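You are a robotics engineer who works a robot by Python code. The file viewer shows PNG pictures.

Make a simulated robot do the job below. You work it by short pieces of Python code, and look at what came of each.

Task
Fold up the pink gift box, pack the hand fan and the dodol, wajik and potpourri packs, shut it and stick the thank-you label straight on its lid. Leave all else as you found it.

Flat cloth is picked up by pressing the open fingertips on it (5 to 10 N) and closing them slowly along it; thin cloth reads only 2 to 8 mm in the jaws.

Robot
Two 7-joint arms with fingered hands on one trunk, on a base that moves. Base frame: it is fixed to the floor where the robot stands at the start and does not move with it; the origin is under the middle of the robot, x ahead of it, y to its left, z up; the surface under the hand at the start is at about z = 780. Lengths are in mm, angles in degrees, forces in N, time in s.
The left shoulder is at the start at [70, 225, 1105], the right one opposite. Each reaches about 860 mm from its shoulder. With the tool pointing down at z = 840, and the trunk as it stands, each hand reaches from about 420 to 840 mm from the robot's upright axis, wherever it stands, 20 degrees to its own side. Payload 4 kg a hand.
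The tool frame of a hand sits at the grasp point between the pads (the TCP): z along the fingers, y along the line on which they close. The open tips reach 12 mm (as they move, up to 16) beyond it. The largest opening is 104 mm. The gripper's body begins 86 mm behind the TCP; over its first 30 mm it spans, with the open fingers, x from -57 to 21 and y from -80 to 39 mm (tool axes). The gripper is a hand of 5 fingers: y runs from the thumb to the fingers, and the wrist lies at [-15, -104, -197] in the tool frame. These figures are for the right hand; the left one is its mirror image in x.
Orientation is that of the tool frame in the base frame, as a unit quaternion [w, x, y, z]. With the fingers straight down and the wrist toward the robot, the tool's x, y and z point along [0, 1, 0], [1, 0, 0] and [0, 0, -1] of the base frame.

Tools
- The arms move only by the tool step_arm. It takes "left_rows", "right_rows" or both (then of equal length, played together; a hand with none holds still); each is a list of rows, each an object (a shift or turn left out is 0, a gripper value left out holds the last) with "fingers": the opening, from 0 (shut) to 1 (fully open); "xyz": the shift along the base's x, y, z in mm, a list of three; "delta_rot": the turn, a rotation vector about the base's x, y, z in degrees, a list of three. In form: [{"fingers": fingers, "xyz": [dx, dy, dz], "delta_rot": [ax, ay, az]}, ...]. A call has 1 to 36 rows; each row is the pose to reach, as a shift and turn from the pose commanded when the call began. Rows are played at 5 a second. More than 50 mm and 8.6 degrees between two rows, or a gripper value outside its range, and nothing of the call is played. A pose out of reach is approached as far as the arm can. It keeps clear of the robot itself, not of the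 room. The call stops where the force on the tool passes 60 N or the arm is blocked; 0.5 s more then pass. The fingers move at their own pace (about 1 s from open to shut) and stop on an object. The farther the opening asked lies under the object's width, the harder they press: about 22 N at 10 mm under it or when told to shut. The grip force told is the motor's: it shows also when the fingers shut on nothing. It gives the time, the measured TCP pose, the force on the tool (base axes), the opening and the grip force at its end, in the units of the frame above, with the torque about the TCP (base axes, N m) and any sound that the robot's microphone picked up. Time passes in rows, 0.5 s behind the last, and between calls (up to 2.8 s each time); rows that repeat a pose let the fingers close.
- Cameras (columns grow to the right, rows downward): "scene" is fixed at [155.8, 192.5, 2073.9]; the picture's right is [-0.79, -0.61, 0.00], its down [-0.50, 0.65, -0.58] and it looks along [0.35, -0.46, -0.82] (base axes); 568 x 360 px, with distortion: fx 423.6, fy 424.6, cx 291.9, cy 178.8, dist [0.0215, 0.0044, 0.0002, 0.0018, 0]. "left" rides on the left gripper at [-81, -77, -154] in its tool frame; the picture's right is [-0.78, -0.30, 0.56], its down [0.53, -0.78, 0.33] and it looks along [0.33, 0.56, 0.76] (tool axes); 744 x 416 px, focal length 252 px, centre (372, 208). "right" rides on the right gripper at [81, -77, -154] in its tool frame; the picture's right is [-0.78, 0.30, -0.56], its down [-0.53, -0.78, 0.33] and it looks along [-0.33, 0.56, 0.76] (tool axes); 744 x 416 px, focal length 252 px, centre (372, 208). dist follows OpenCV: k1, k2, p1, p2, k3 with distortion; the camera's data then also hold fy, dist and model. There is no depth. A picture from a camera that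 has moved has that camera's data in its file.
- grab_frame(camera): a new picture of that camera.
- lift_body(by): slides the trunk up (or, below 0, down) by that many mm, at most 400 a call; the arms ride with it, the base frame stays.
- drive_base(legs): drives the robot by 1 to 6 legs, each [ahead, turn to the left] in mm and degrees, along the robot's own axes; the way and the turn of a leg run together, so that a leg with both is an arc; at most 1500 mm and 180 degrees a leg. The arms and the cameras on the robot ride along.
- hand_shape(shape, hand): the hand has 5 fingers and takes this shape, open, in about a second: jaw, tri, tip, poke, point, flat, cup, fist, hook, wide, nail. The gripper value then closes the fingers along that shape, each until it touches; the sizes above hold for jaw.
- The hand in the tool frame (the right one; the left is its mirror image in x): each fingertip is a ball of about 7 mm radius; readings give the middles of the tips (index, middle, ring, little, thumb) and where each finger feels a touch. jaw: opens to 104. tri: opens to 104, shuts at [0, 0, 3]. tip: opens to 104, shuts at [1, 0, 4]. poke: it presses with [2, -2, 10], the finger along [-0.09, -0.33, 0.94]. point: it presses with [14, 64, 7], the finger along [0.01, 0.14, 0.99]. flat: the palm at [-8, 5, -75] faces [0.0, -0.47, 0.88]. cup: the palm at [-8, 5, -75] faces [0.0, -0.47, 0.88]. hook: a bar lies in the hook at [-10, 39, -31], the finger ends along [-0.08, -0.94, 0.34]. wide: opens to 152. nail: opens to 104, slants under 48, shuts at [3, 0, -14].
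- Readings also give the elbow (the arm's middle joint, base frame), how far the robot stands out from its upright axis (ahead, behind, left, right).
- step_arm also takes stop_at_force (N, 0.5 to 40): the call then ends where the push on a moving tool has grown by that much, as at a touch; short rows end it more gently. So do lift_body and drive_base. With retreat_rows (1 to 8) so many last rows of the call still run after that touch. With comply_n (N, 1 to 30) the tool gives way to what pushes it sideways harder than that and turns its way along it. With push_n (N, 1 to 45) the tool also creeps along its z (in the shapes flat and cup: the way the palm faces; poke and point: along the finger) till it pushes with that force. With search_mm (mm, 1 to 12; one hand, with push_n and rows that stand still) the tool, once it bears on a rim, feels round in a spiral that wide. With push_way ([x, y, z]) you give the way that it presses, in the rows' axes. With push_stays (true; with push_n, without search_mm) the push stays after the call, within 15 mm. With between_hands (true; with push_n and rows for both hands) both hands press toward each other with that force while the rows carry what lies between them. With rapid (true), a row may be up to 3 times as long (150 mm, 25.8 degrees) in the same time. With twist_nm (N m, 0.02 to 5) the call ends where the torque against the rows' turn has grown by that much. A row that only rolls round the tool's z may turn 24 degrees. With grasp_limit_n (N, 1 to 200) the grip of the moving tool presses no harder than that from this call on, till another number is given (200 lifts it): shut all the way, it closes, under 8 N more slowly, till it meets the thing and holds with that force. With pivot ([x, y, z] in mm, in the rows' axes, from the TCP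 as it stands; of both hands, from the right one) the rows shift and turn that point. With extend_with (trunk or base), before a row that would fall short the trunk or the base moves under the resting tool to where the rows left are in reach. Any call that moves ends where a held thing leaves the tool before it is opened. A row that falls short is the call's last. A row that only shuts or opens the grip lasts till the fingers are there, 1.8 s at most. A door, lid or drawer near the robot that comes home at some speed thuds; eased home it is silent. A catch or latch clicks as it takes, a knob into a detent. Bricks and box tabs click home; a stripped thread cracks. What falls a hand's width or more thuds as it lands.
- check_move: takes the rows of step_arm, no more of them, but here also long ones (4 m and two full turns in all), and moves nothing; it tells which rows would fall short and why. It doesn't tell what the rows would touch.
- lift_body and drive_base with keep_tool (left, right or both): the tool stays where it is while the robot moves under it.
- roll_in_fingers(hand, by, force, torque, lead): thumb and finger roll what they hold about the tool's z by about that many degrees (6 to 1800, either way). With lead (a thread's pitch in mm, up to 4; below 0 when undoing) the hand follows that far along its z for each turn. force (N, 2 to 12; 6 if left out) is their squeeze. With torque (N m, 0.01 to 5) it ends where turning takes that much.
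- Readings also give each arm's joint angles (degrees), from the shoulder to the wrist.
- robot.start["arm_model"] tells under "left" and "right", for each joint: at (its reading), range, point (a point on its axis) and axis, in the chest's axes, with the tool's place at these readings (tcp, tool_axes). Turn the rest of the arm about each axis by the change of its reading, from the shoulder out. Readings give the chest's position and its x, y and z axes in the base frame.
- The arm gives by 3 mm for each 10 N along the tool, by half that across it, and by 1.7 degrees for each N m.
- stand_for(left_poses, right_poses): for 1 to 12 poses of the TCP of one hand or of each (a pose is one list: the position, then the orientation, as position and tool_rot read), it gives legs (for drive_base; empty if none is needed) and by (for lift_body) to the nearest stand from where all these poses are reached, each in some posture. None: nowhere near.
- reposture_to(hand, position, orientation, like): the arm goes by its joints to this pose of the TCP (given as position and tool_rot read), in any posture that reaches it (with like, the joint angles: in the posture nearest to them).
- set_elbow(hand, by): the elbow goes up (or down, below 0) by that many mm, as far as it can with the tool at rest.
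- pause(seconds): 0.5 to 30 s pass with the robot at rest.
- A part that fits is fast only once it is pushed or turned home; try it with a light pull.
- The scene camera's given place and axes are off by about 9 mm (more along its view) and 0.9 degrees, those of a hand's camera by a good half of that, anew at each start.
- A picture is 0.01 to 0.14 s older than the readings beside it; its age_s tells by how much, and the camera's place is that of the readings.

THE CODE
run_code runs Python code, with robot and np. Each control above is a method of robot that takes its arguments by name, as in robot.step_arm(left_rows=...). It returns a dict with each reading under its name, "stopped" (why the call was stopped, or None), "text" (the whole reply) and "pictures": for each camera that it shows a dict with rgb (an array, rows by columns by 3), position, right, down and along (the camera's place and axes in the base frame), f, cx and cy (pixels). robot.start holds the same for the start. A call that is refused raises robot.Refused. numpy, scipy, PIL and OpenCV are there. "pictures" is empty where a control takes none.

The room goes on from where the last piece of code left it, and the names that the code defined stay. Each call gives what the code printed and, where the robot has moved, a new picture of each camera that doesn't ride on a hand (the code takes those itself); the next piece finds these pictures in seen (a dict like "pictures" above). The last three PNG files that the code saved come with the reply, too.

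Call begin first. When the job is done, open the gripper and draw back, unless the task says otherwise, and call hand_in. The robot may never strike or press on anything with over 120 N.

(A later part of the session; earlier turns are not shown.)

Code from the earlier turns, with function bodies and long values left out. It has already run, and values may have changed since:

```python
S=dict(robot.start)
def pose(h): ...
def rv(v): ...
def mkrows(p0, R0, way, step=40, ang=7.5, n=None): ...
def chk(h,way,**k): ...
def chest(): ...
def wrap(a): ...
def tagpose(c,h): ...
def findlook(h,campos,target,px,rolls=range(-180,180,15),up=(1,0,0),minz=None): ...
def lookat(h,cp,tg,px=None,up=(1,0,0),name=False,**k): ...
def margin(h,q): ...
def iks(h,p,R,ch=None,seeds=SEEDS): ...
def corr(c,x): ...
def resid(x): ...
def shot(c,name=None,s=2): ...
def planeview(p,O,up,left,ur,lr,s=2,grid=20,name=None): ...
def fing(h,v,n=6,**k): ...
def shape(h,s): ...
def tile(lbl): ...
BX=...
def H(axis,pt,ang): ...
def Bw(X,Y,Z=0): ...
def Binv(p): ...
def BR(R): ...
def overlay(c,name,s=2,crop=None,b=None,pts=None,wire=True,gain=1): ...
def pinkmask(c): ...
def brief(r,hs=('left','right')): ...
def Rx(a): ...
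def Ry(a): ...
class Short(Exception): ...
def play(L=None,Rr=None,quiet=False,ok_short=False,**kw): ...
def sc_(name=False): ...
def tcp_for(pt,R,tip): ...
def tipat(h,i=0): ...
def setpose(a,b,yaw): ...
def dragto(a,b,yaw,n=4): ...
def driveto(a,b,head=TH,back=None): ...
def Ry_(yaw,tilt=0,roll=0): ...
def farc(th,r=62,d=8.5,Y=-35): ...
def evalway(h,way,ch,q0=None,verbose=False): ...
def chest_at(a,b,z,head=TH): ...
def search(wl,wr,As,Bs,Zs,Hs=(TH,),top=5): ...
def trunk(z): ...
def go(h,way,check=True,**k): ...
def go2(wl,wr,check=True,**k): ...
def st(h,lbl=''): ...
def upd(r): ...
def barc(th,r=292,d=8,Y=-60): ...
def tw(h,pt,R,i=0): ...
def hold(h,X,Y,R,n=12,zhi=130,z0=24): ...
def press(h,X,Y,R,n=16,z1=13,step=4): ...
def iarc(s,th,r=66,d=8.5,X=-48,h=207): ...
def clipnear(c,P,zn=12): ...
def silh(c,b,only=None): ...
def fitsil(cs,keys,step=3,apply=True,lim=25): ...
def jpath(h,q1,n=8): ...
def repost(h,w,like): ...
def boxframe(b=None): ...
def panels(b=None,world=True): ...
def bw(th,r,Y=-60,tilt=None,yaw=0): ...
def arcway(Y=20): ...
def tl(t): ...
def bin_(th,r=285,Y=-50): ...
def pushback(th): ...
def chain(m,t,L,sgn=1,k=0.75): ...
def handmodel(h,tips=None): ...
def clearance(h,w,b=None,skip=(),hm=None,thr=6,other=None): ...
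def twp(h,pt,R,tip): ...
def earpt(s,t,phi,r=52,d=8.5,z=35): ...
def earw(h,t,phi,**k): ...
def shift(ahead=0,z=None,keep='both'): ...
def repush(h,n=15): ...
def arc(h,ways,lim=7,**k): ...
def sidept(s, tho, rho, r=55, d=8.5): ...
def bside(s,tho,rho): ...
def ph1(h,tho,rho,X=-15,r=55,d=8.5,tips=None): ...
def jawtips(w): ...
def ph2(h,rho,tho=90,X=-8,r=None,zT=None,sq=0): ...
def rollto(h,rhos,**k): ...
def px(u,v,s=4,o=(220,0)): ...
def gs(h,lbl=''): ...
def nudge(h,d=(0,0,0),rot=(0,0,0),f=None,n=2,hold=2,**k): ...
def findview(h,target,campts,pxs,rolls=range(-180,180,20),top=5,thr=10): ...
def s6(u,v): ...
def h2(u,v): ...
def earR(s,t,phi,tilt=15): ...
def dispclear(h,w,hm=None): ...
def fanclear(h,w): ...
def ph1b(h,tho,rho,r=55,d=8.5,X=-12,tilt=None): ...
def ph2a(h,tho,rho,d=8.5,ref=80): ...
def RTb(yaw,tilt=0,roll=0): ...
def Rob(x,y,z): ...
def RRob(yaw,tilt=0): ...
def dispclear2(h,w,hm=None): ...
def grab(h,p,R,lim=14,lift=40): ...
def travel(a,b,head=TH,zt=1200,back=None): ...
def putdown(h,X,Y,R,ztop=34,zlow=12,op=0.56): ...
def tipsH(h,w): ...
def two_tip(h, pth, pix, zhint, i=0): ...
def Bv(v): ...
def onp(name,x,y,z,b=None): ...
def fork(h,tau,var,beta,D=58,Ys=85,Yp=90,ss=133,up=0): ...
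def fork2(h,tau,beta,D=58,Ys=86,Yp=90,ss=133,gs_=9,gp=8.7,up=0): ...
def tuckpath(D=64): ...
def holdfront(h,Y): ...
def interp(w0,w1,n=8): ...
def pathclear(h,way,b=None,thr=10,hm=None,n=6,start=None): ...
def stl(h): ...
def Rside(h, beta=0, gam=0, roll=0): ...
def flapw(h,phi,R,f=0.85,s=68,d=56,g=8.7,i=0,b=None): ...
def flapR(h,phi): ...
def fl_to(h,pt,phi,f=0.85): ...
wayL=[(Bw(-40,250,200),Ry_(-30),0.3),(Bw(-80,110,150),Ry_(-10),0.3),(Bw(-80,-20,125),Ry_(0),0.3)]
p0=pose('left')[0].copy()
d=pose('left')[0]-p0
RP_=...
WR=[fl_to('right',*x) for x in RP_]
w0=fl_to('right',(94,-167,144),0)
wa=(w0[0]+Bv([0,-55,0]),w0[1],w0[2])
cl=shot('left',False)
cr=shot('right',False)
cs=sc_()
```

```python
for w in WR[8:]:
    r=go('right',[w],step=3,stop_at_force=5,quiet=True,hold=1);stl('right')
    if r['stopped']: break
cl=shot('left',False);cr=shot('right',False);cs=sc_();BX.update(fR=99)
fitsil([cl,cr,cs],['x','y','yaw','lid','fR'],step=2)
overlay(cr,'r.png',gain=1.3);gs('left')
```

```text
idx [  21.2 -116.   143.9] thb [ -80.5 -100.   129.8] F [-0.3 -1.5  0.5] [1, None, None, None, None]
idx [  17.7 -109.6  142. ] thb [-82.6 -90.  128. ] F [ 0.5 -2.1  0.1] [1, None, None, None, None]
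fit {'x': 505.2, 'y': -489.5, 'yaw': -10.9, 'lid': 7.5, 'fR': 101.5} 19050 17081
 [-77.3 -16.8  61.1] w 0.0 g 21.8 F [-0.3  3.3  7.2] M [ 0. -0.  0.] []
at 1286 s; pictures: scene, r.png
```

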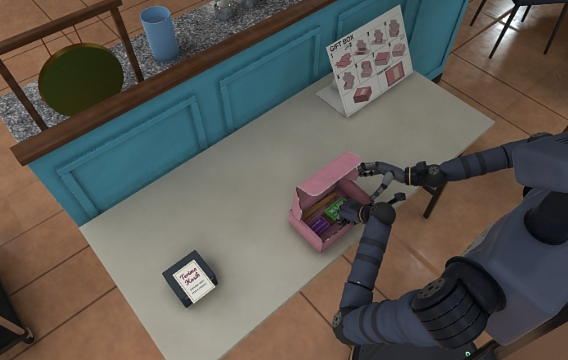

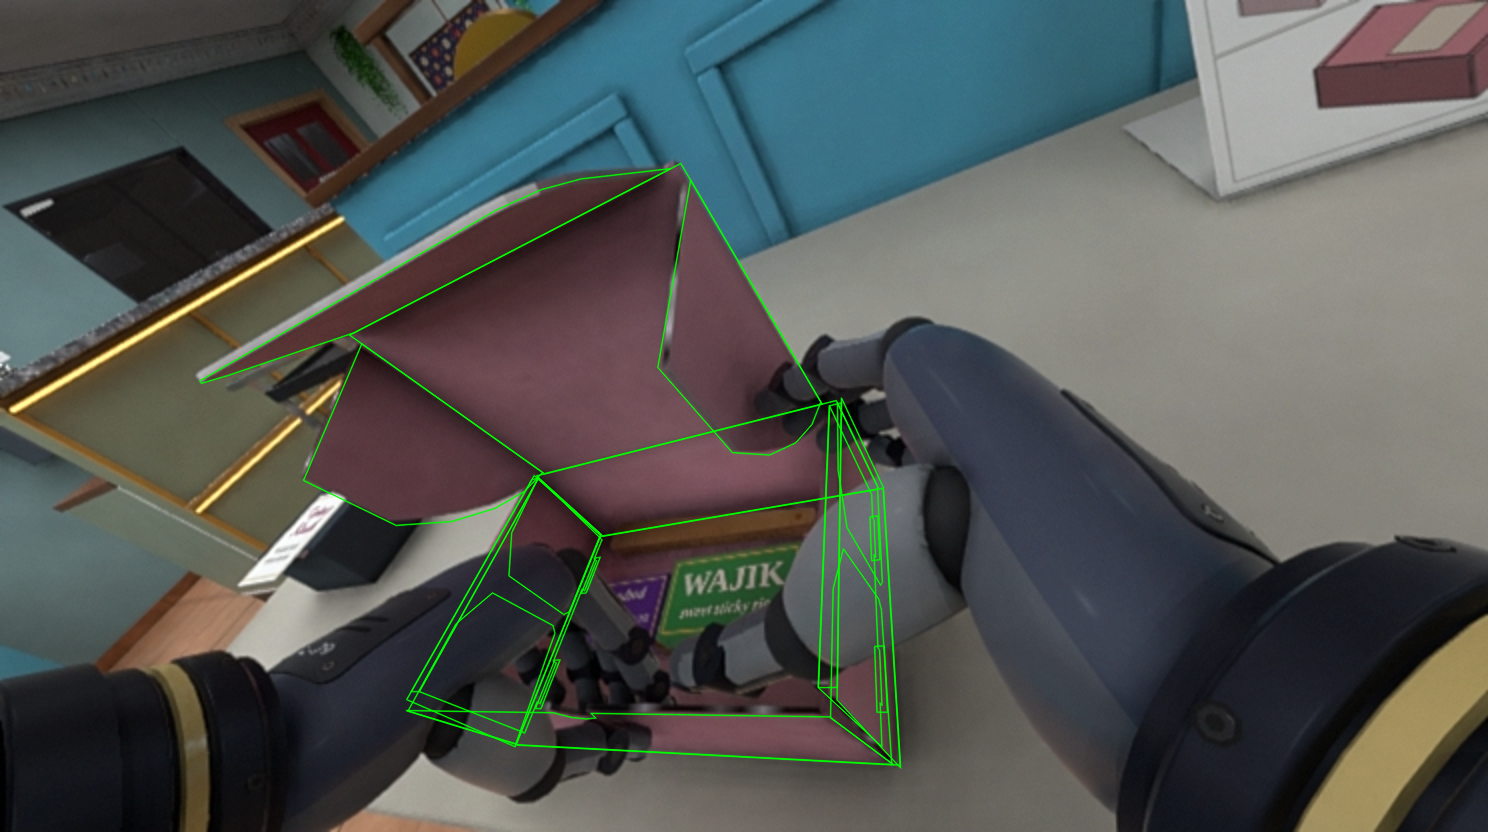

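```python
p,R=pose('right')
go('right',[(p+Bv([4,-25,0]),R),(p+Bv([6,-50,0]),R)],step=6,quiet=True,stop_at_force=5)
go('right',[(p+Bv([0,-100,30]),R)],quiet=True,hold=1)
nudge('left',(0,0,2.5),f=0)
fing('left',0.28,n=3,quiet=True);gs('left')
p,R=pose('left')
go('left',[(p+[0,0,55],R)],step=12,stop_at_force=4,quiet=True,hold=1)
cl=shot('left',False);cr=shot('right',False);cs=sc_();BX.update(fR=69,lid=6)
fitsil([cl,cr,cs],['x','y','yaw','B','lid','fR','fL','tuck'],step=2)
def cup(h,lam,gam,st_=100,dt=48,si=118,Yi=92,phi=93,gi=8.7,gt=9,lr=None,b0=None):
    sg=1 if h=='left' else -1;b=dict(b0 or BX,lid=lam,fL=phi,fR=phi);k='f'+h[0].upper()
    th=onp(k,160+st_,sg*(109.5+dt),-gt,b);ix=onp('lid',160+si,sg*Yi,-gi,b)
    lr=lam if lr is None else lr
    z=Bv(Ry(-lr)@np.array([0,-sg*np.cos(np.radians(gam)),-np.sin(np.radians(gam))]))
    return two_tip(h,th,ix,z),b
for gam in (0,20,40):
    for si,Yi in ((118,92),(100,95)):
        print(gam,si,Yi);W=[]
        for lam in (6,20,35,50):
            w,b=cup('left',lam,gam,si=si,Yi=Yi);W.append(w)
            print('  ',lam,round(w[2],2),clearance('left',w,b,hm=handmodel('left',jawtips(w[2]*104)),thr=4))
        print('  reach',evalway('left',W,chest(),q0=[16,35,-15,79,106,-52,-8]))
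```

```text
[-76.3 -18.7  60.9] w 0.0 g 21.5 F [-0.5  0.4  2.8] M [ 0. -0. -0.] []
 [-76.1 -18.7  60.2] w 29.4 g 0.0 F [-0.8  0.3  0.4] M [ 0. -0.  0.] []
fit {'x': 505.8, 'y': -489.0, 'yaw': -11.3, 'B': 91.7, 'lid': 2.5, 'fR': 65.1, 'fL': 73.3, 'tuck': 65.6} 19902 17673
0 118 92
   6 0.47 thbT/fL:-0 idxT/lid:0 midT/lid:4
   20 0.47 thbT/fL:-0 idxT/lid:0 midT/lid:4
   35 0.47 thbT/fL:-0 idxT/lid:0 midT/lid:4
   50 0.47 thbT/fL:-0 idxT/lid:0 midT/lid:4
  reach (np.float64(23.799091162817298), np.float64(994.0104236807699))
0 100 95
   6 0.44 midT/lid:-2 ringT/lid:-1 thbT/fL:-0 idxT/lid:0 litT/fL:3 litT/lid:3
   20 0.44 midT/lid:-2 ringT/lid:-1 thbT/fL:-0 idxT/lid:0 litT/fL:3 litT/lid:3
   35 0.44 midT/lid:-2 ringT/lid:-1 thbT/fL:-0 idxT/lid:0 litT/fL:3 litT/lid:3
   50 0.44 midT/lid:-2 ringT/lid:-1 thbT/fL:-0 idxT/lid:0 litT/fL:3 litT/lid:3
  reach (np.float64(23.05377235306142), np.float64(992.6723854427587))
20 118 92
   6 0.47 thbT/fL:-0 idxT/lid:0
   20 0.47 thbT/fL:-0 idxT/lid:0
   35 0.47 thbT/fL:-0 idxT/lid:0
   50 0.47 thbT/fL:-0 idxT/lid:0
  reach (np.float64(40.45290909829363), np.float64(965.1036002269034))
20 100 95
   6 0.44 thbT/fL:-0 idxT/lid:0 midT/lid:1 ringT/lid:3 ringT/fL:3
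   20 0.44 thbT/fL:-0 idxT/lid:0 midT/lid:1 ringT/lid:3 ringT/fL:3
   35 0.44 thbT/fL:-0 idxT/lid:0 midT/lid:1 ringT/lid:3 ringT/fL:3
   50 0.44 thbT/fL:-0 idxT/lid:0 midT/lid:1 ringT/lid:3 ringT/fL:3
  reach (np.float64(43.737872074002496), np.float64(970.1577006777682))
40 118 92
   6 0.47 thbT/fL:-0 idxT/lid:0
   20 0.47 thbT/fL:-0 idxT/lid:0
   35 0.47 thbT/fL:-0 idxT/lid:0
   50 0.47 thbT/fL:-0 idxT/lid:0
  reach (np.float64(39.47336024723663), np.float64(955.0944469394535))
40 100 95
   6 0.44 thbT/fL:-0 idxT/lid:0 midT/lid:2 midT/fL:3
   20 0.44 thbT/fL:-0 idxT/lid:0 midT/lid:2 midT/fL:3
   35 0.44 thbT/fL:-0 idxT/lid:0 midT/lid:2 midT/fL:3
   50 0.44 thbT/fL:-0 idxT/lid:0 midT/lid:2 midT/fL:3
  reach (np.float64(46.082879905323296), np.float64(975.7623102857553))
at 1295 s; pictures: scene
```

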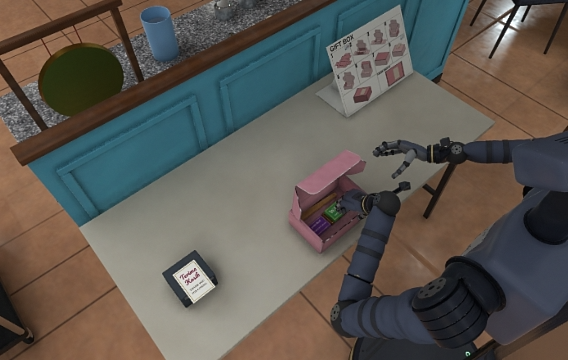

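```python
BX.update(B=90,lid=4.5,fL=69,fR=67)
CK=dict(st_=100,dt=48,si=112,Yi=92,phi=96)
def cupw(h,lam,out=0,gi=8.7,**k):
    sg=1 if h=='left' else -1
    w,b=cup(h,lam,30,gi=gi,**dict(CK,**k));return (w[0]+Bv([0,sg*out,0]),w[1],w[2])
wl0=cupw('left',4.5,60,gi=15);wr0=cupw('right',4.5,60,gi=15)
wayL=[(Bw(-80,110,150),Ry_(-10)),(Bw(-40,250,200),Ry_(-30)),(Bw(30,240,200),wl0[1],wl0[2]),wl0]
wayR=[(Bw(30,-240,200),wr0[1],wr0[2]),wr0]
print(pathclear('left',wayL,thr=8,hm=handmodel('left',jawtips(55))),pathclear('right',wayR,thr=8))
go('left',wayL,quiet=True);go('right',wayR,hold=1)
lams=[4.5,15,25,35,45,55]
print(robot.check_move(left_rows=mkrows(*pose('left'),[cupw('left',l) for l in lams],n=[3]*6),right_rows=mkrows(*pose('right'),[cupw('right',l) for l in lams],n=[3]*6))['text'][:300])
cl=shot('left',False);cr=shot('right',False);cs=sc_()
fitsil([cl,cr,cs],['x','y','yaw','B','lid','fR','fL','tuck'],step=2)
overlay(cl,'l.png',gain=1.3);overlay(cr,'r.png',gain=1.3);
```

```text
1 0 mid/fL:7
1 0
t=1301.0 stop=
 r B=[  53.2 -167.4  188.4] F(B)=[-0.3  0.8  0.6] w=52.7 g=0.1 touch=None q=[36, 43, -44, 80, 118, -40, -12]
every row is in reach
left fingertips at the last pose, as now bent (base frame): [[514.0, -396.0, 940.0], [530.0, -391.0, 936.0], [544.0, -383.0, 933.0], [556.0, -368.0, 937.0], [494.0, -369.0, 882.0]]
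right fingertips at the last pose, as now bent (base frame): [[479.0, -575.0, 936.0], [492.0, -58
fit {'x': 506.1, 'y': -487.0, 'yaw': -11.2, 'B': 90.3, 'lid': 4.8, 'fR': 64.7, 'fL': 70.3, 'tuck': 64.1} 10737 10181
at 1301 s; pictures: scene, l.png, r.png
```

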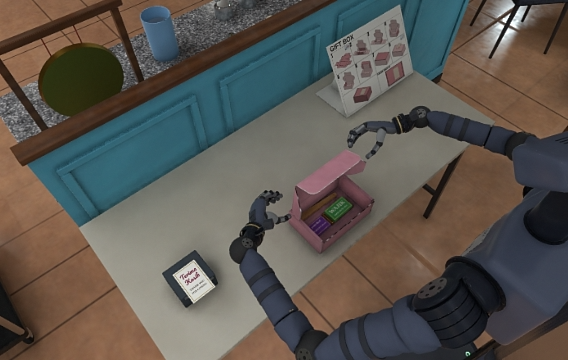

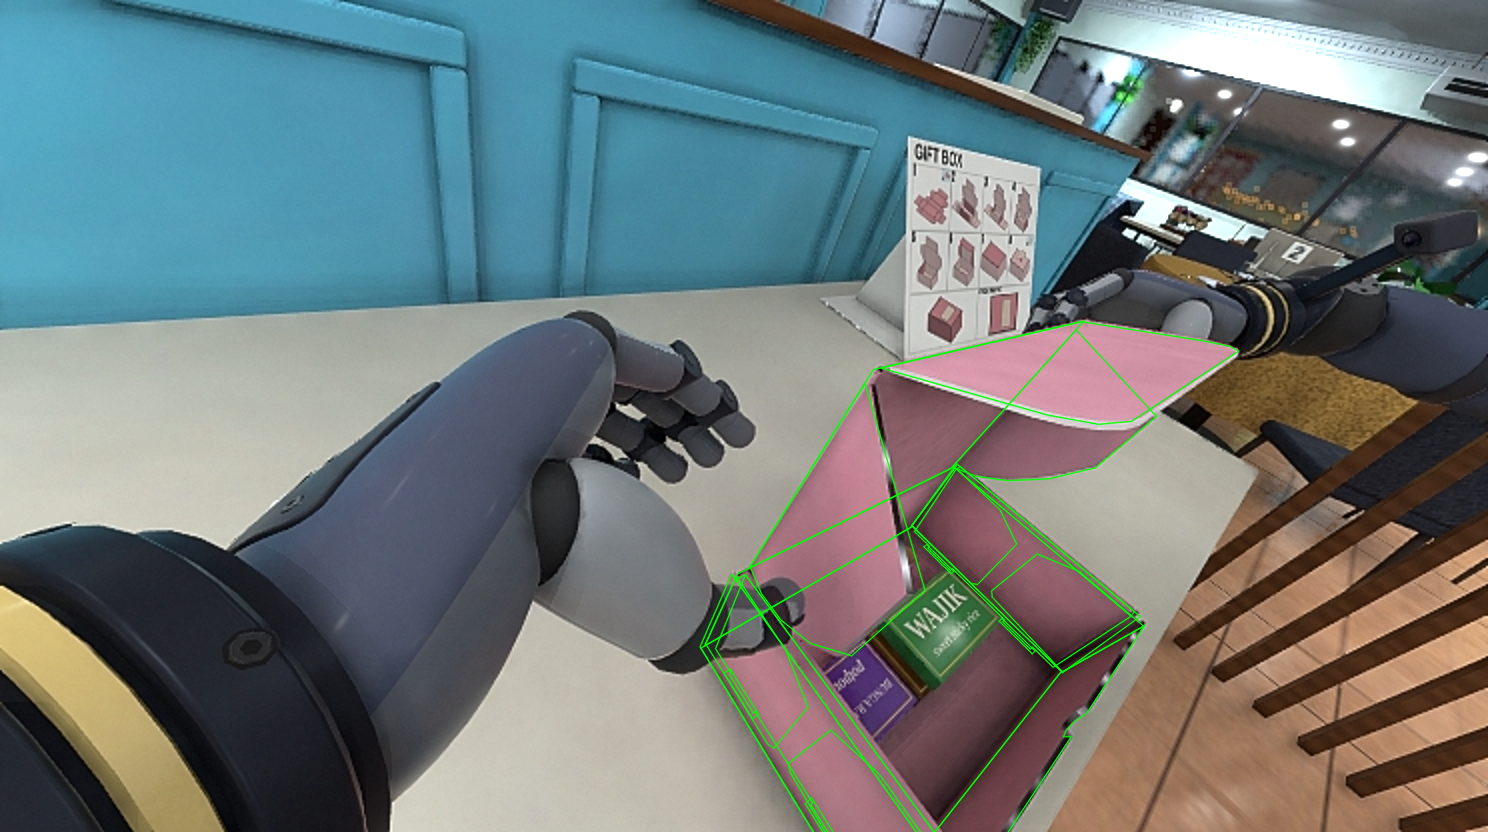

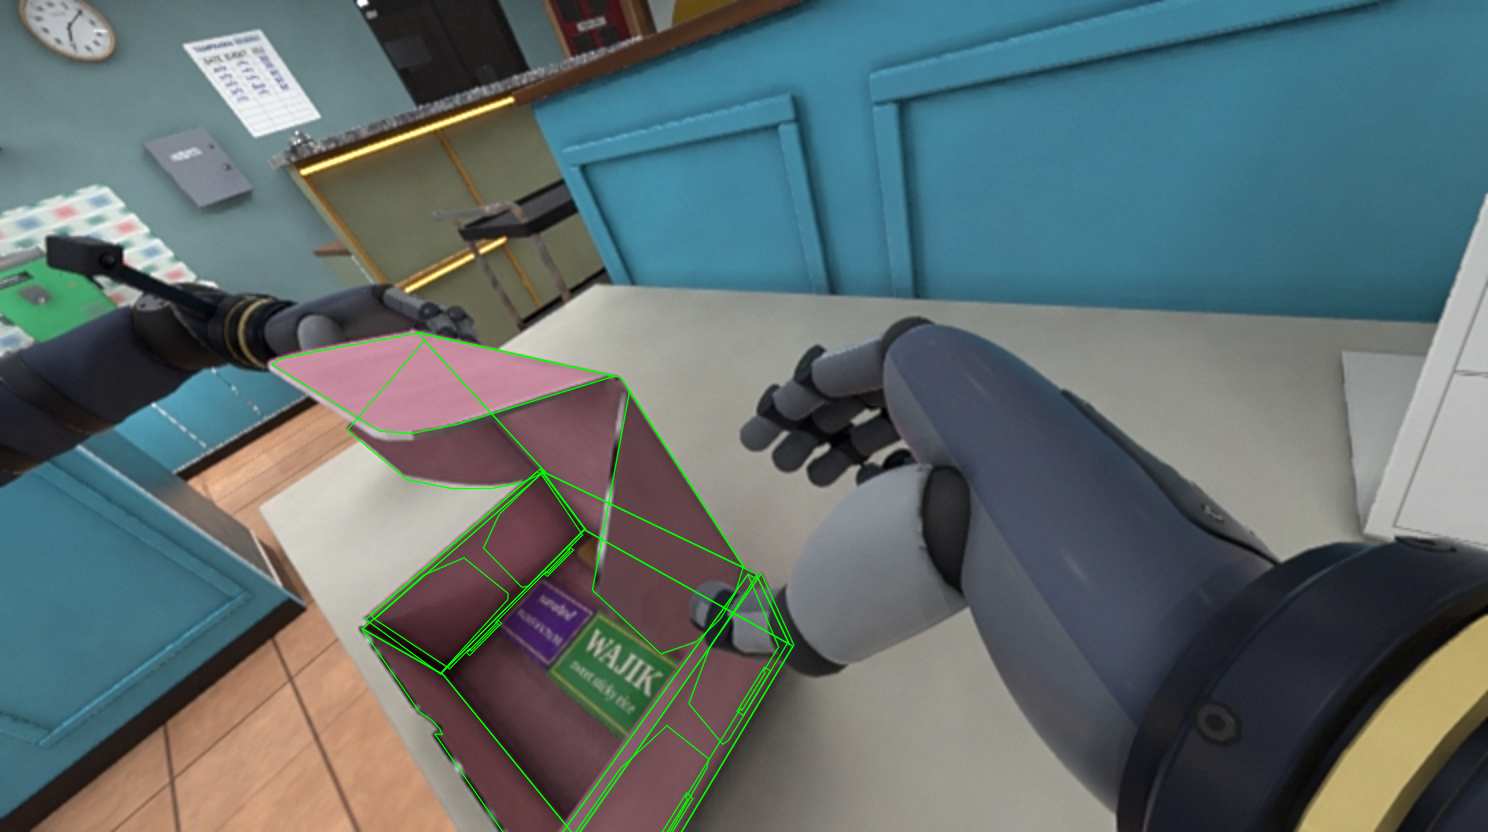

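```python
def both(lam,out=0,gi=8.7,lim=6,step=5,**k):
    r=go2([cupw('left',lam,out,gi,**k)],[cupw('right',lam,out,gi,**k)],step=step,stop_at_force=lim,quiet=True,hold=1)
    print('lam',lam,r['stopped']);stl('left');stl('right');return r
both(4.8,28,14,step=10)
both(4.8,0,13)
cl=shot('left',False);cr=shot('right',False);cs=sc_();BX.update(fL=95,fR=95)
fitsil([cl,cr,cs],['x','y','yaw','lid','fR','fL'],step=2)
overlay(cl,'l.png',gain=1.3);overlay(cr,'r.png',gain=1.3);
```

```text
lam 4.8 None
idx [ 80.  121.2 199.4] thb [ 19.4 142.9 181.9] F [ 0.6 -0.1  0.3] []
idx [  79.6 -117.9  197. ] thb [  19.  -139.9  179.7] F [ 0.  -0.7 -0.7] []
lam 4.8 None
idx [ 78.6  90.9 196.8] thb [ 18.6 111.8 179. ] F [ 0.1  1.6 -0.1] [None, None, None, None, 1]
idx [ 80.4 -90.4 195.4] thb [  20.4 -113.8  178. ] F [-0.4 -2.3  1. ] [None, None, None, None, 1]
fit {'x': 506.8, 'y': -487.0, 'yaw': -10.8, 'lid': 3.8, 'fR': 96.3, 'fL': 94.8} 14147 12931
at 1305 s; pictures: scene, l.png, r.png
```

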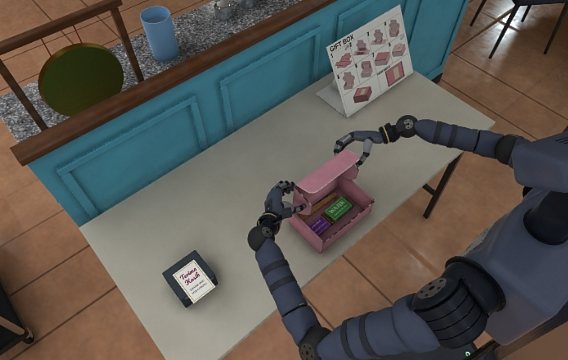

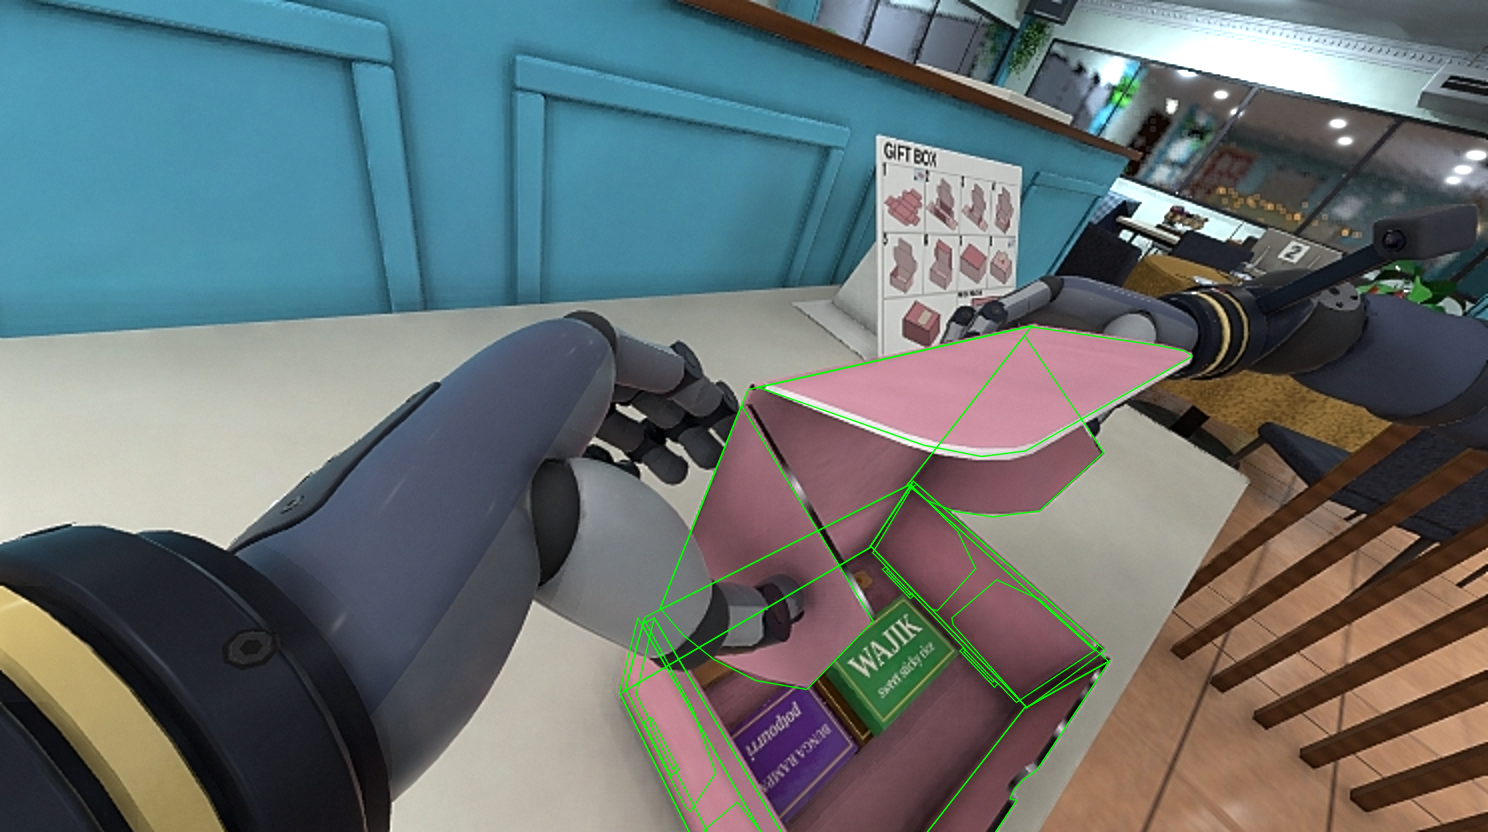

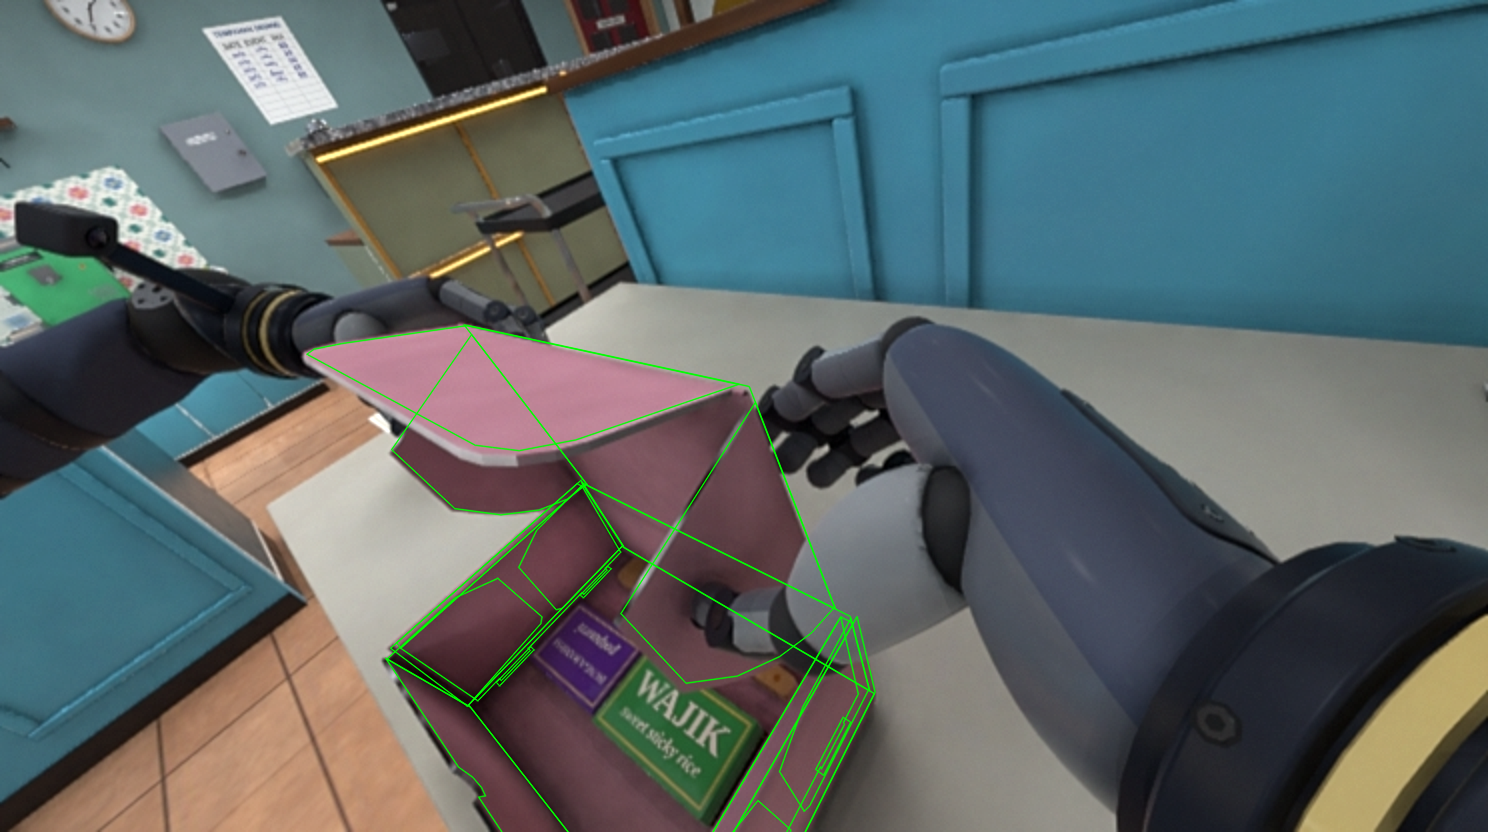

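```python
BX.update(x=506.4,y=-487,yaw=-11.0)
for lam,gi in ((12,11),(22,10.5),(32,10.5)):
    r=both(lam,0,gi)
    if r['stopped']: break
cl=shot('left',False);cr=shot('right',False);cs=sc_();BX.update(lid=31)
fitsil([cl,cr,cs],['x','y','yaw','lid','fR','fL'],step=2)
overlay(cl,'l.png',gain=1.3);overlay(cr,'r.png',gain=1.3);
```

```text
lam 12 None
idx [ 64.7  93.2 195.3] thb [  7.7 115.9 169.8] F [ 0.3  1.3 -0.3] [None, None, None, None, 1]
idx [ 63.2 -92.5 196.9] thb [   6.5 -114.3  171.3] F [-0.  -1.3  0.7] [None, None, None, None, 1]
lam 22 None
idx [ 43.5  90.1 193.6] thb [ -7.1 111.9 159. ] F [-0.3  2.2  0.5] [1, None, None, None, 1]
idx [ 45.8 -91.1 193.4] thb [  -5.3 -111.3  159.8] F [ 0.4 -2.   0.9] [1, None, None, None, 1]
lam 32 None
idx [ 25.8  92.6 183.4] thb [-17.1 114.2 142.4] F [ 1.4 -0.   0.6] [1, None, None, None, 1]
idx [ 26.  -93.1 185.3] thb [ -17.5 -113.7  142.9] F [ 1.4 -1.8  1. ] [1, None, None, None, 1]
fit {'x': 496.7, 'y': -484.4, 'yaw': -11.1, 'lid': 24.7, 'fR': 101.5, 'fL': 93.6} 23350 15052
at 1310 s; pictures: scene, l.png, r.png
```

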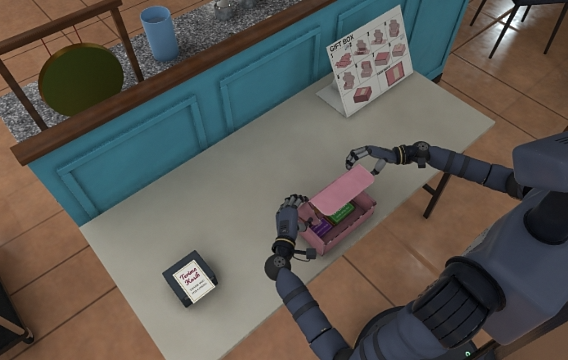

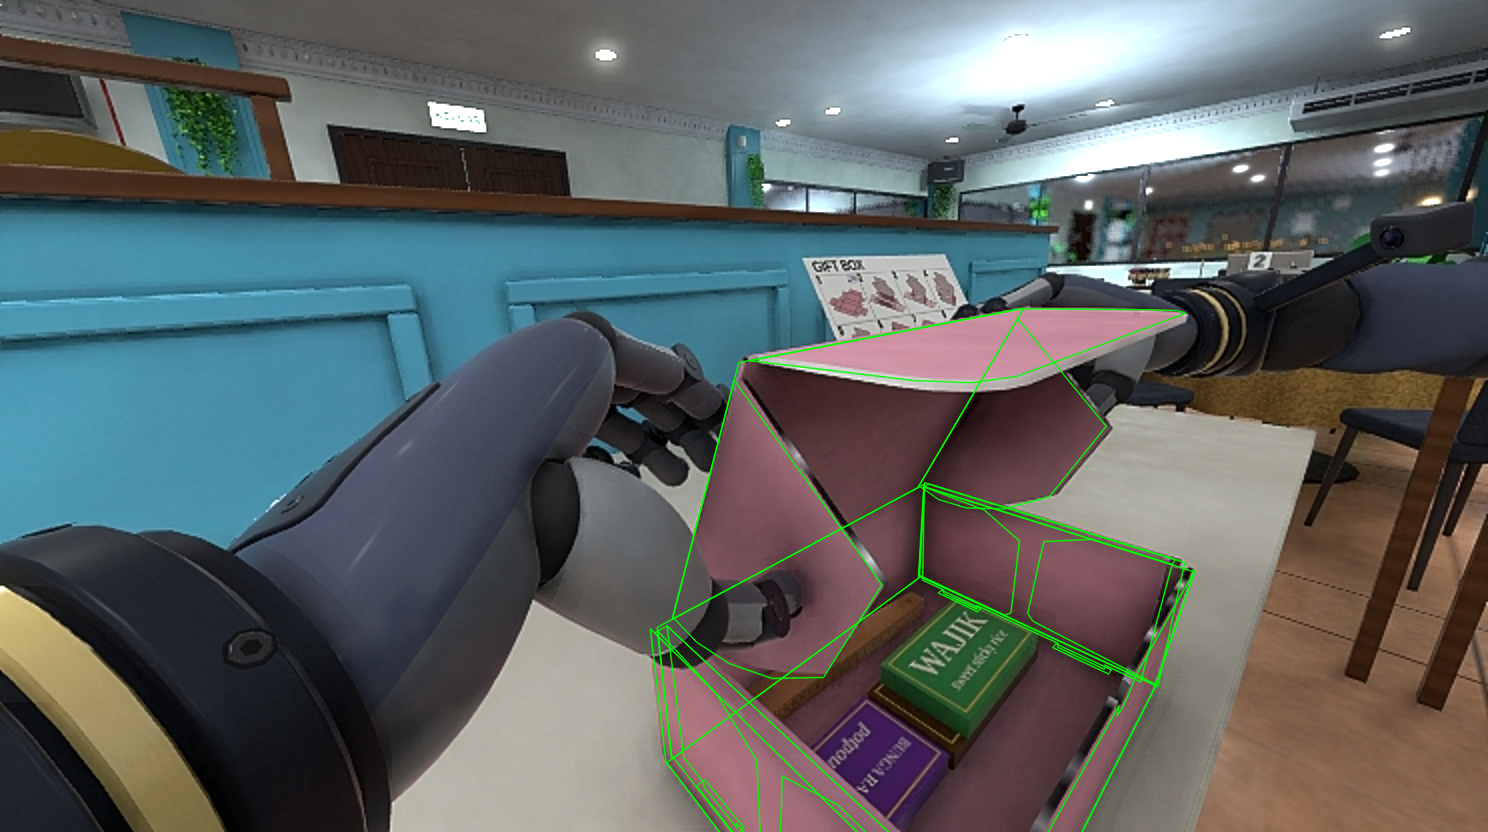

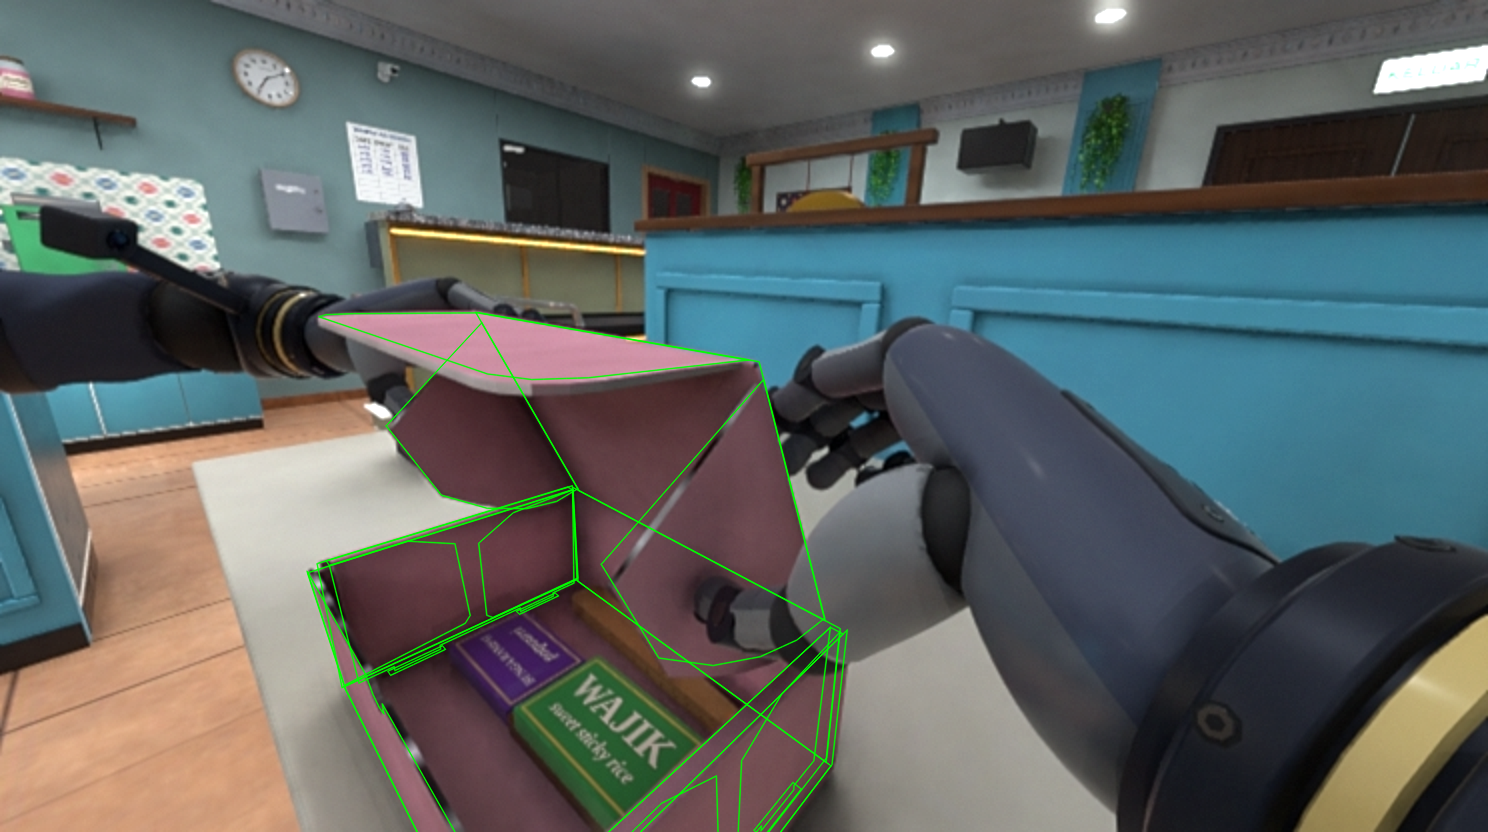

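```python
BX.update(fR=96,fL=95)
pl,Rl=pose('left');pr,Rr=pose('right')
stl('left');stl('right')
for f,lam in ((0.33,33),(0.66,42),(1,51)):
    d=Bv([-25*f,0,-35*f]);print(f,clearance('left',(pl+d,Rl),dict(BX,lid=lam),thr=4))
def down2(dX,dZ,dY=0,lim=6):
    pl,Rl=pose('left');pr,Rr=pose('right')
    r=go2([(pl+Bv([dX,dY,dZ]),Rl)],[(pr+Bv([dX,-dY,dZ]),Rr)],step=4,stop_at_force=lim,quiet=True,hold=1);print(r['stopped']);stl('left');stl('right');return r
r=down2(-8,-18)
cl=shot('left',False);cr=shot('right',False);cs=sc_();BX.update(lid=35)
fitsil([cl,cr,cs],['x','y','yaw','lid'],step=2)
overlay(cl,'l.png',gain=1.3);overlay(cr,'r.png',gain=1.3);
```

```text
idx [ 35.7  92.  183.4] thb [ -7.2 113.6 142.4] F [ 1.4 -0.   0.6] [1, None, None, None, 1]
idx [ 36.2 -93.7 185.3] thb [  -7.3 -114.4  142.9] F [ 1.4 -1.8  1. ] [1, None, None, None, 1]
0.33 idxT/lid:-2 thbT/fL:-0 midT/lid:3
0.66 thbT/fL:-1 idxT/lid:0 midT/lid:2
1 thbT/fL:-1 midT/lid:0 idxT/lid:0 ringT/fL:3 ringT/lid:3 midT/fL:4
None
idx [ 27.7  90.4 167.3] thb [-16.5 111.4 124.9] F [ 1.4 -0.2  0.2] [1, None, None, None, 1]
idx [ 28.  -92.8 166.3] thb [ -15.8 -114.   123.1] F [ 0.6 -1.2  1.8] [1, None, None, None, 1]
fit {'x': 495.9, 'y': -485.1, 'yaw': -11.0, 'lid': 33.3} 15974 13715
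at 1311 s; pictures: scene, l.png, r.png
```

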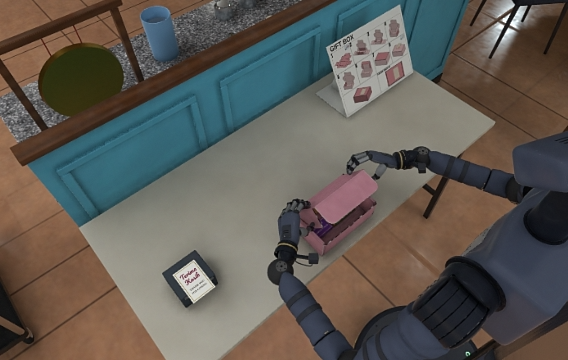

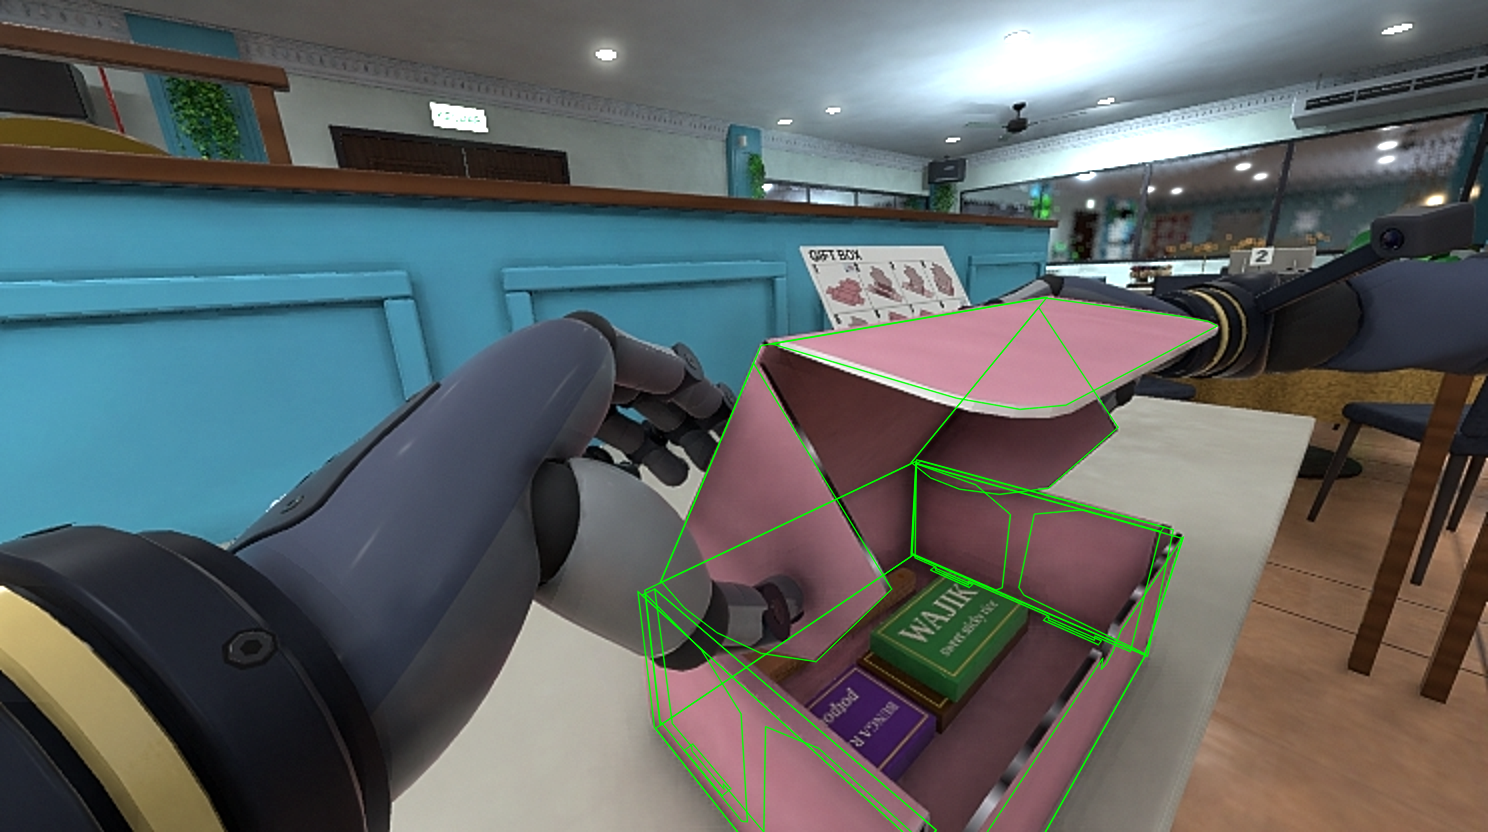

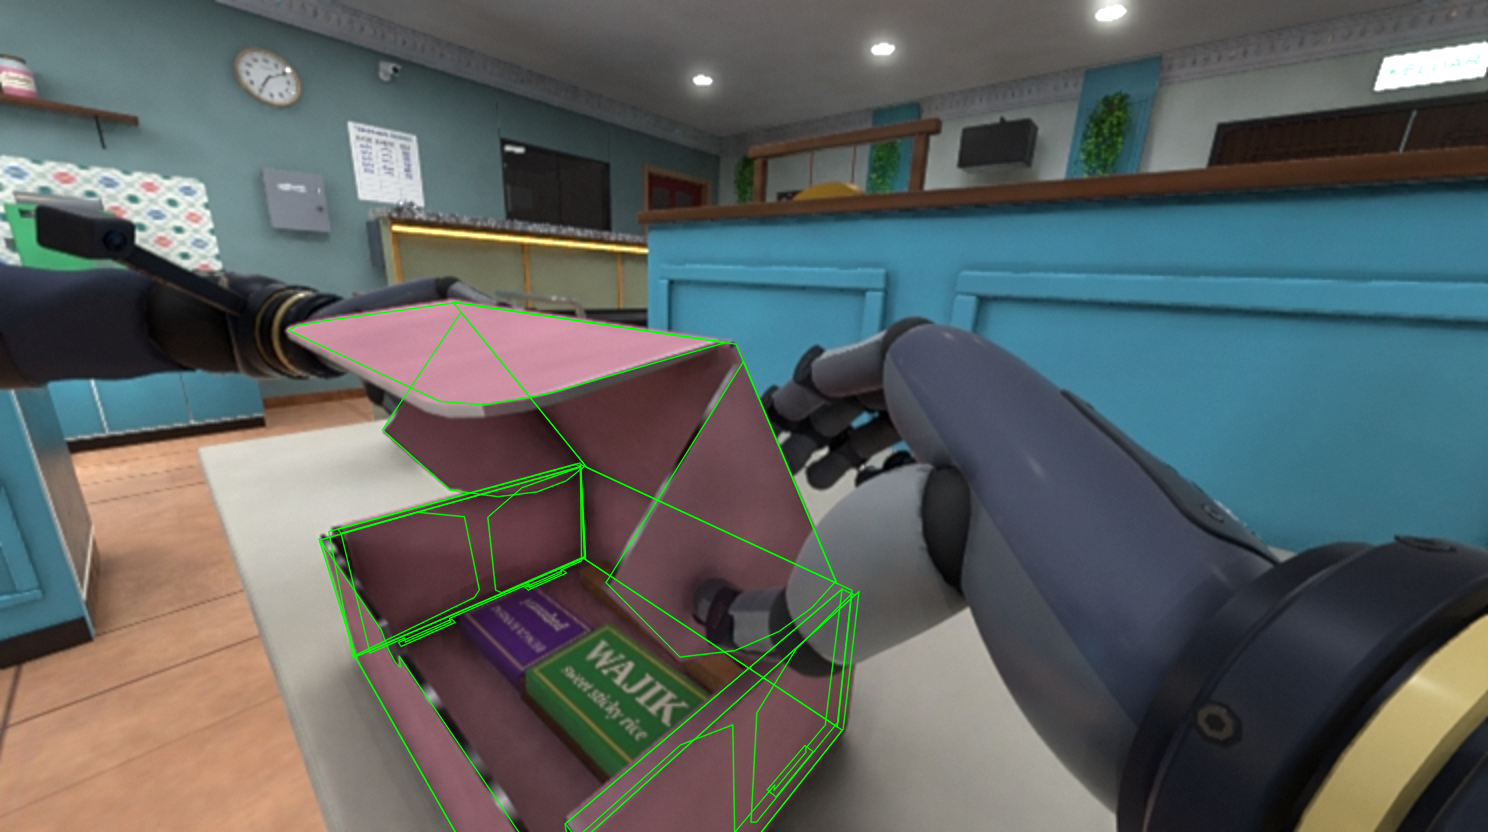

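```python
r=down2(-11,-14)
def about_idx(h,d,rotY):
    p,R=pose(h);t=tipat(h,0);Q=rv(Bv([0,rotY,0]));return (t+Bv(d)+Q@(p-t),Q@R)
wl=about_idx('left',[-16,0,-11],20);wr=about_idx('right',[-16,0,-11],20)
print(Binv(wl[0]+wl[1]@np.array(S['left_fingertips'][4])),clearance('left',wl,dict(BX,lid=58),thr=5))
cl=shot('left',False);cr=shot('right',False);cs=sc_();BX.update(lid=46)
fitsil([cl,cr,cs],['x','y','yaw','lid'],step=2)
overlay(cl,'l.png',gain=1.3);
```

```text
None
idx [ 17.7  94.3 150.8] thb [-25.3 113.9 109.7] F [1.5 0.5 1.7] [1, None, None, None, 1]
idx [ 17.5 -93.5 153.8] thb [ -26.4 -114.4  110.6] F [-0.  -0.5  1.5] [1, None, None, None, 1]
[-52.8 113.9 115.9] midT/lid:-7 ringT/fL:-5 ringT/lid:-5 thbT/fL:-1 idxT/lid:-1 midT/fL:1
fit {'x': 493.7, 'y': -483.8, 'yaw': -11.2, 'lid': 43.8} 14751 10457
at 1313 s; pictures: scene, l.png
```

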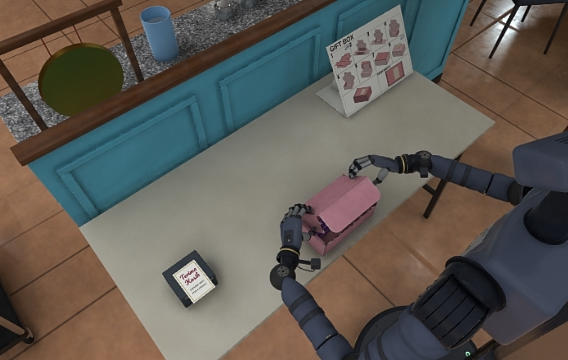

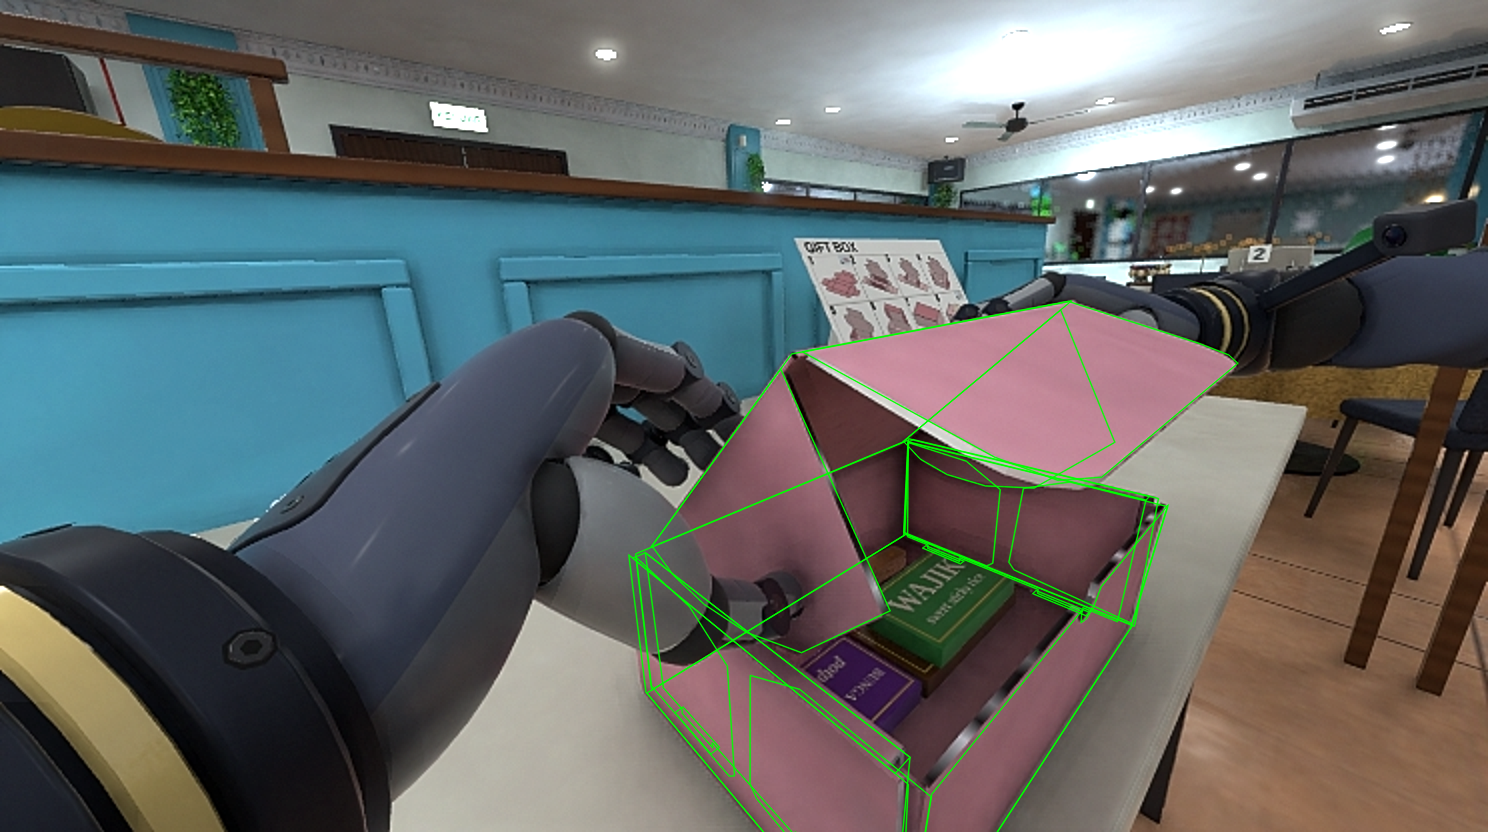

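```python
wl=about_idx('left',[-15,0,-10],12);wr=about_idx('right',[-15,0,-10],12)
print(Binv(wl[0]+wl[1]@np.array(S['left_fingertips'][4])),clearance('left',wl,dict(BX,lid=58),thr=5))
r=go2([wl],[wr],step=4,ang=3,stop_at_force=6,quiet=True,hold=1);print(r['stopped']);stl('left');stl('right')
cl=shot('left',False);cr=shot('right',False);cs=sc_();BX.update(lid=56)
fitsil([cl,cr,cs],['x','y','yaw','lid'],step=2)
overlay(cl,'l.png',gain=1.3);overlay(cr,'r.png',gain=1.3);
```

```text
[-46.  113.  109.6] ringT/fL:-4 ringT/lid:-4 midT/lid:-2 thbT/fL:-2 idxT/lid:2 midT/fL:3
None
idx [  4.1  93.2 142.2] thb [-48.  112.9 110.2] F [0.6 2.7 2.6] [None, 1, 1, None, 1]
idx [  3.8 -92.6 142.8] thb [ -47.7 -115.4  109.6] F [ 0.3 -0.5  2.5] [None, 1, 1, None, 1]
fit {'x': 480.7, 'y': -482.6, 'yaw': -11.9, 'lid': 51.7} 18295 8109
at 1315 s; pictures: scene, l.png, r.png
```

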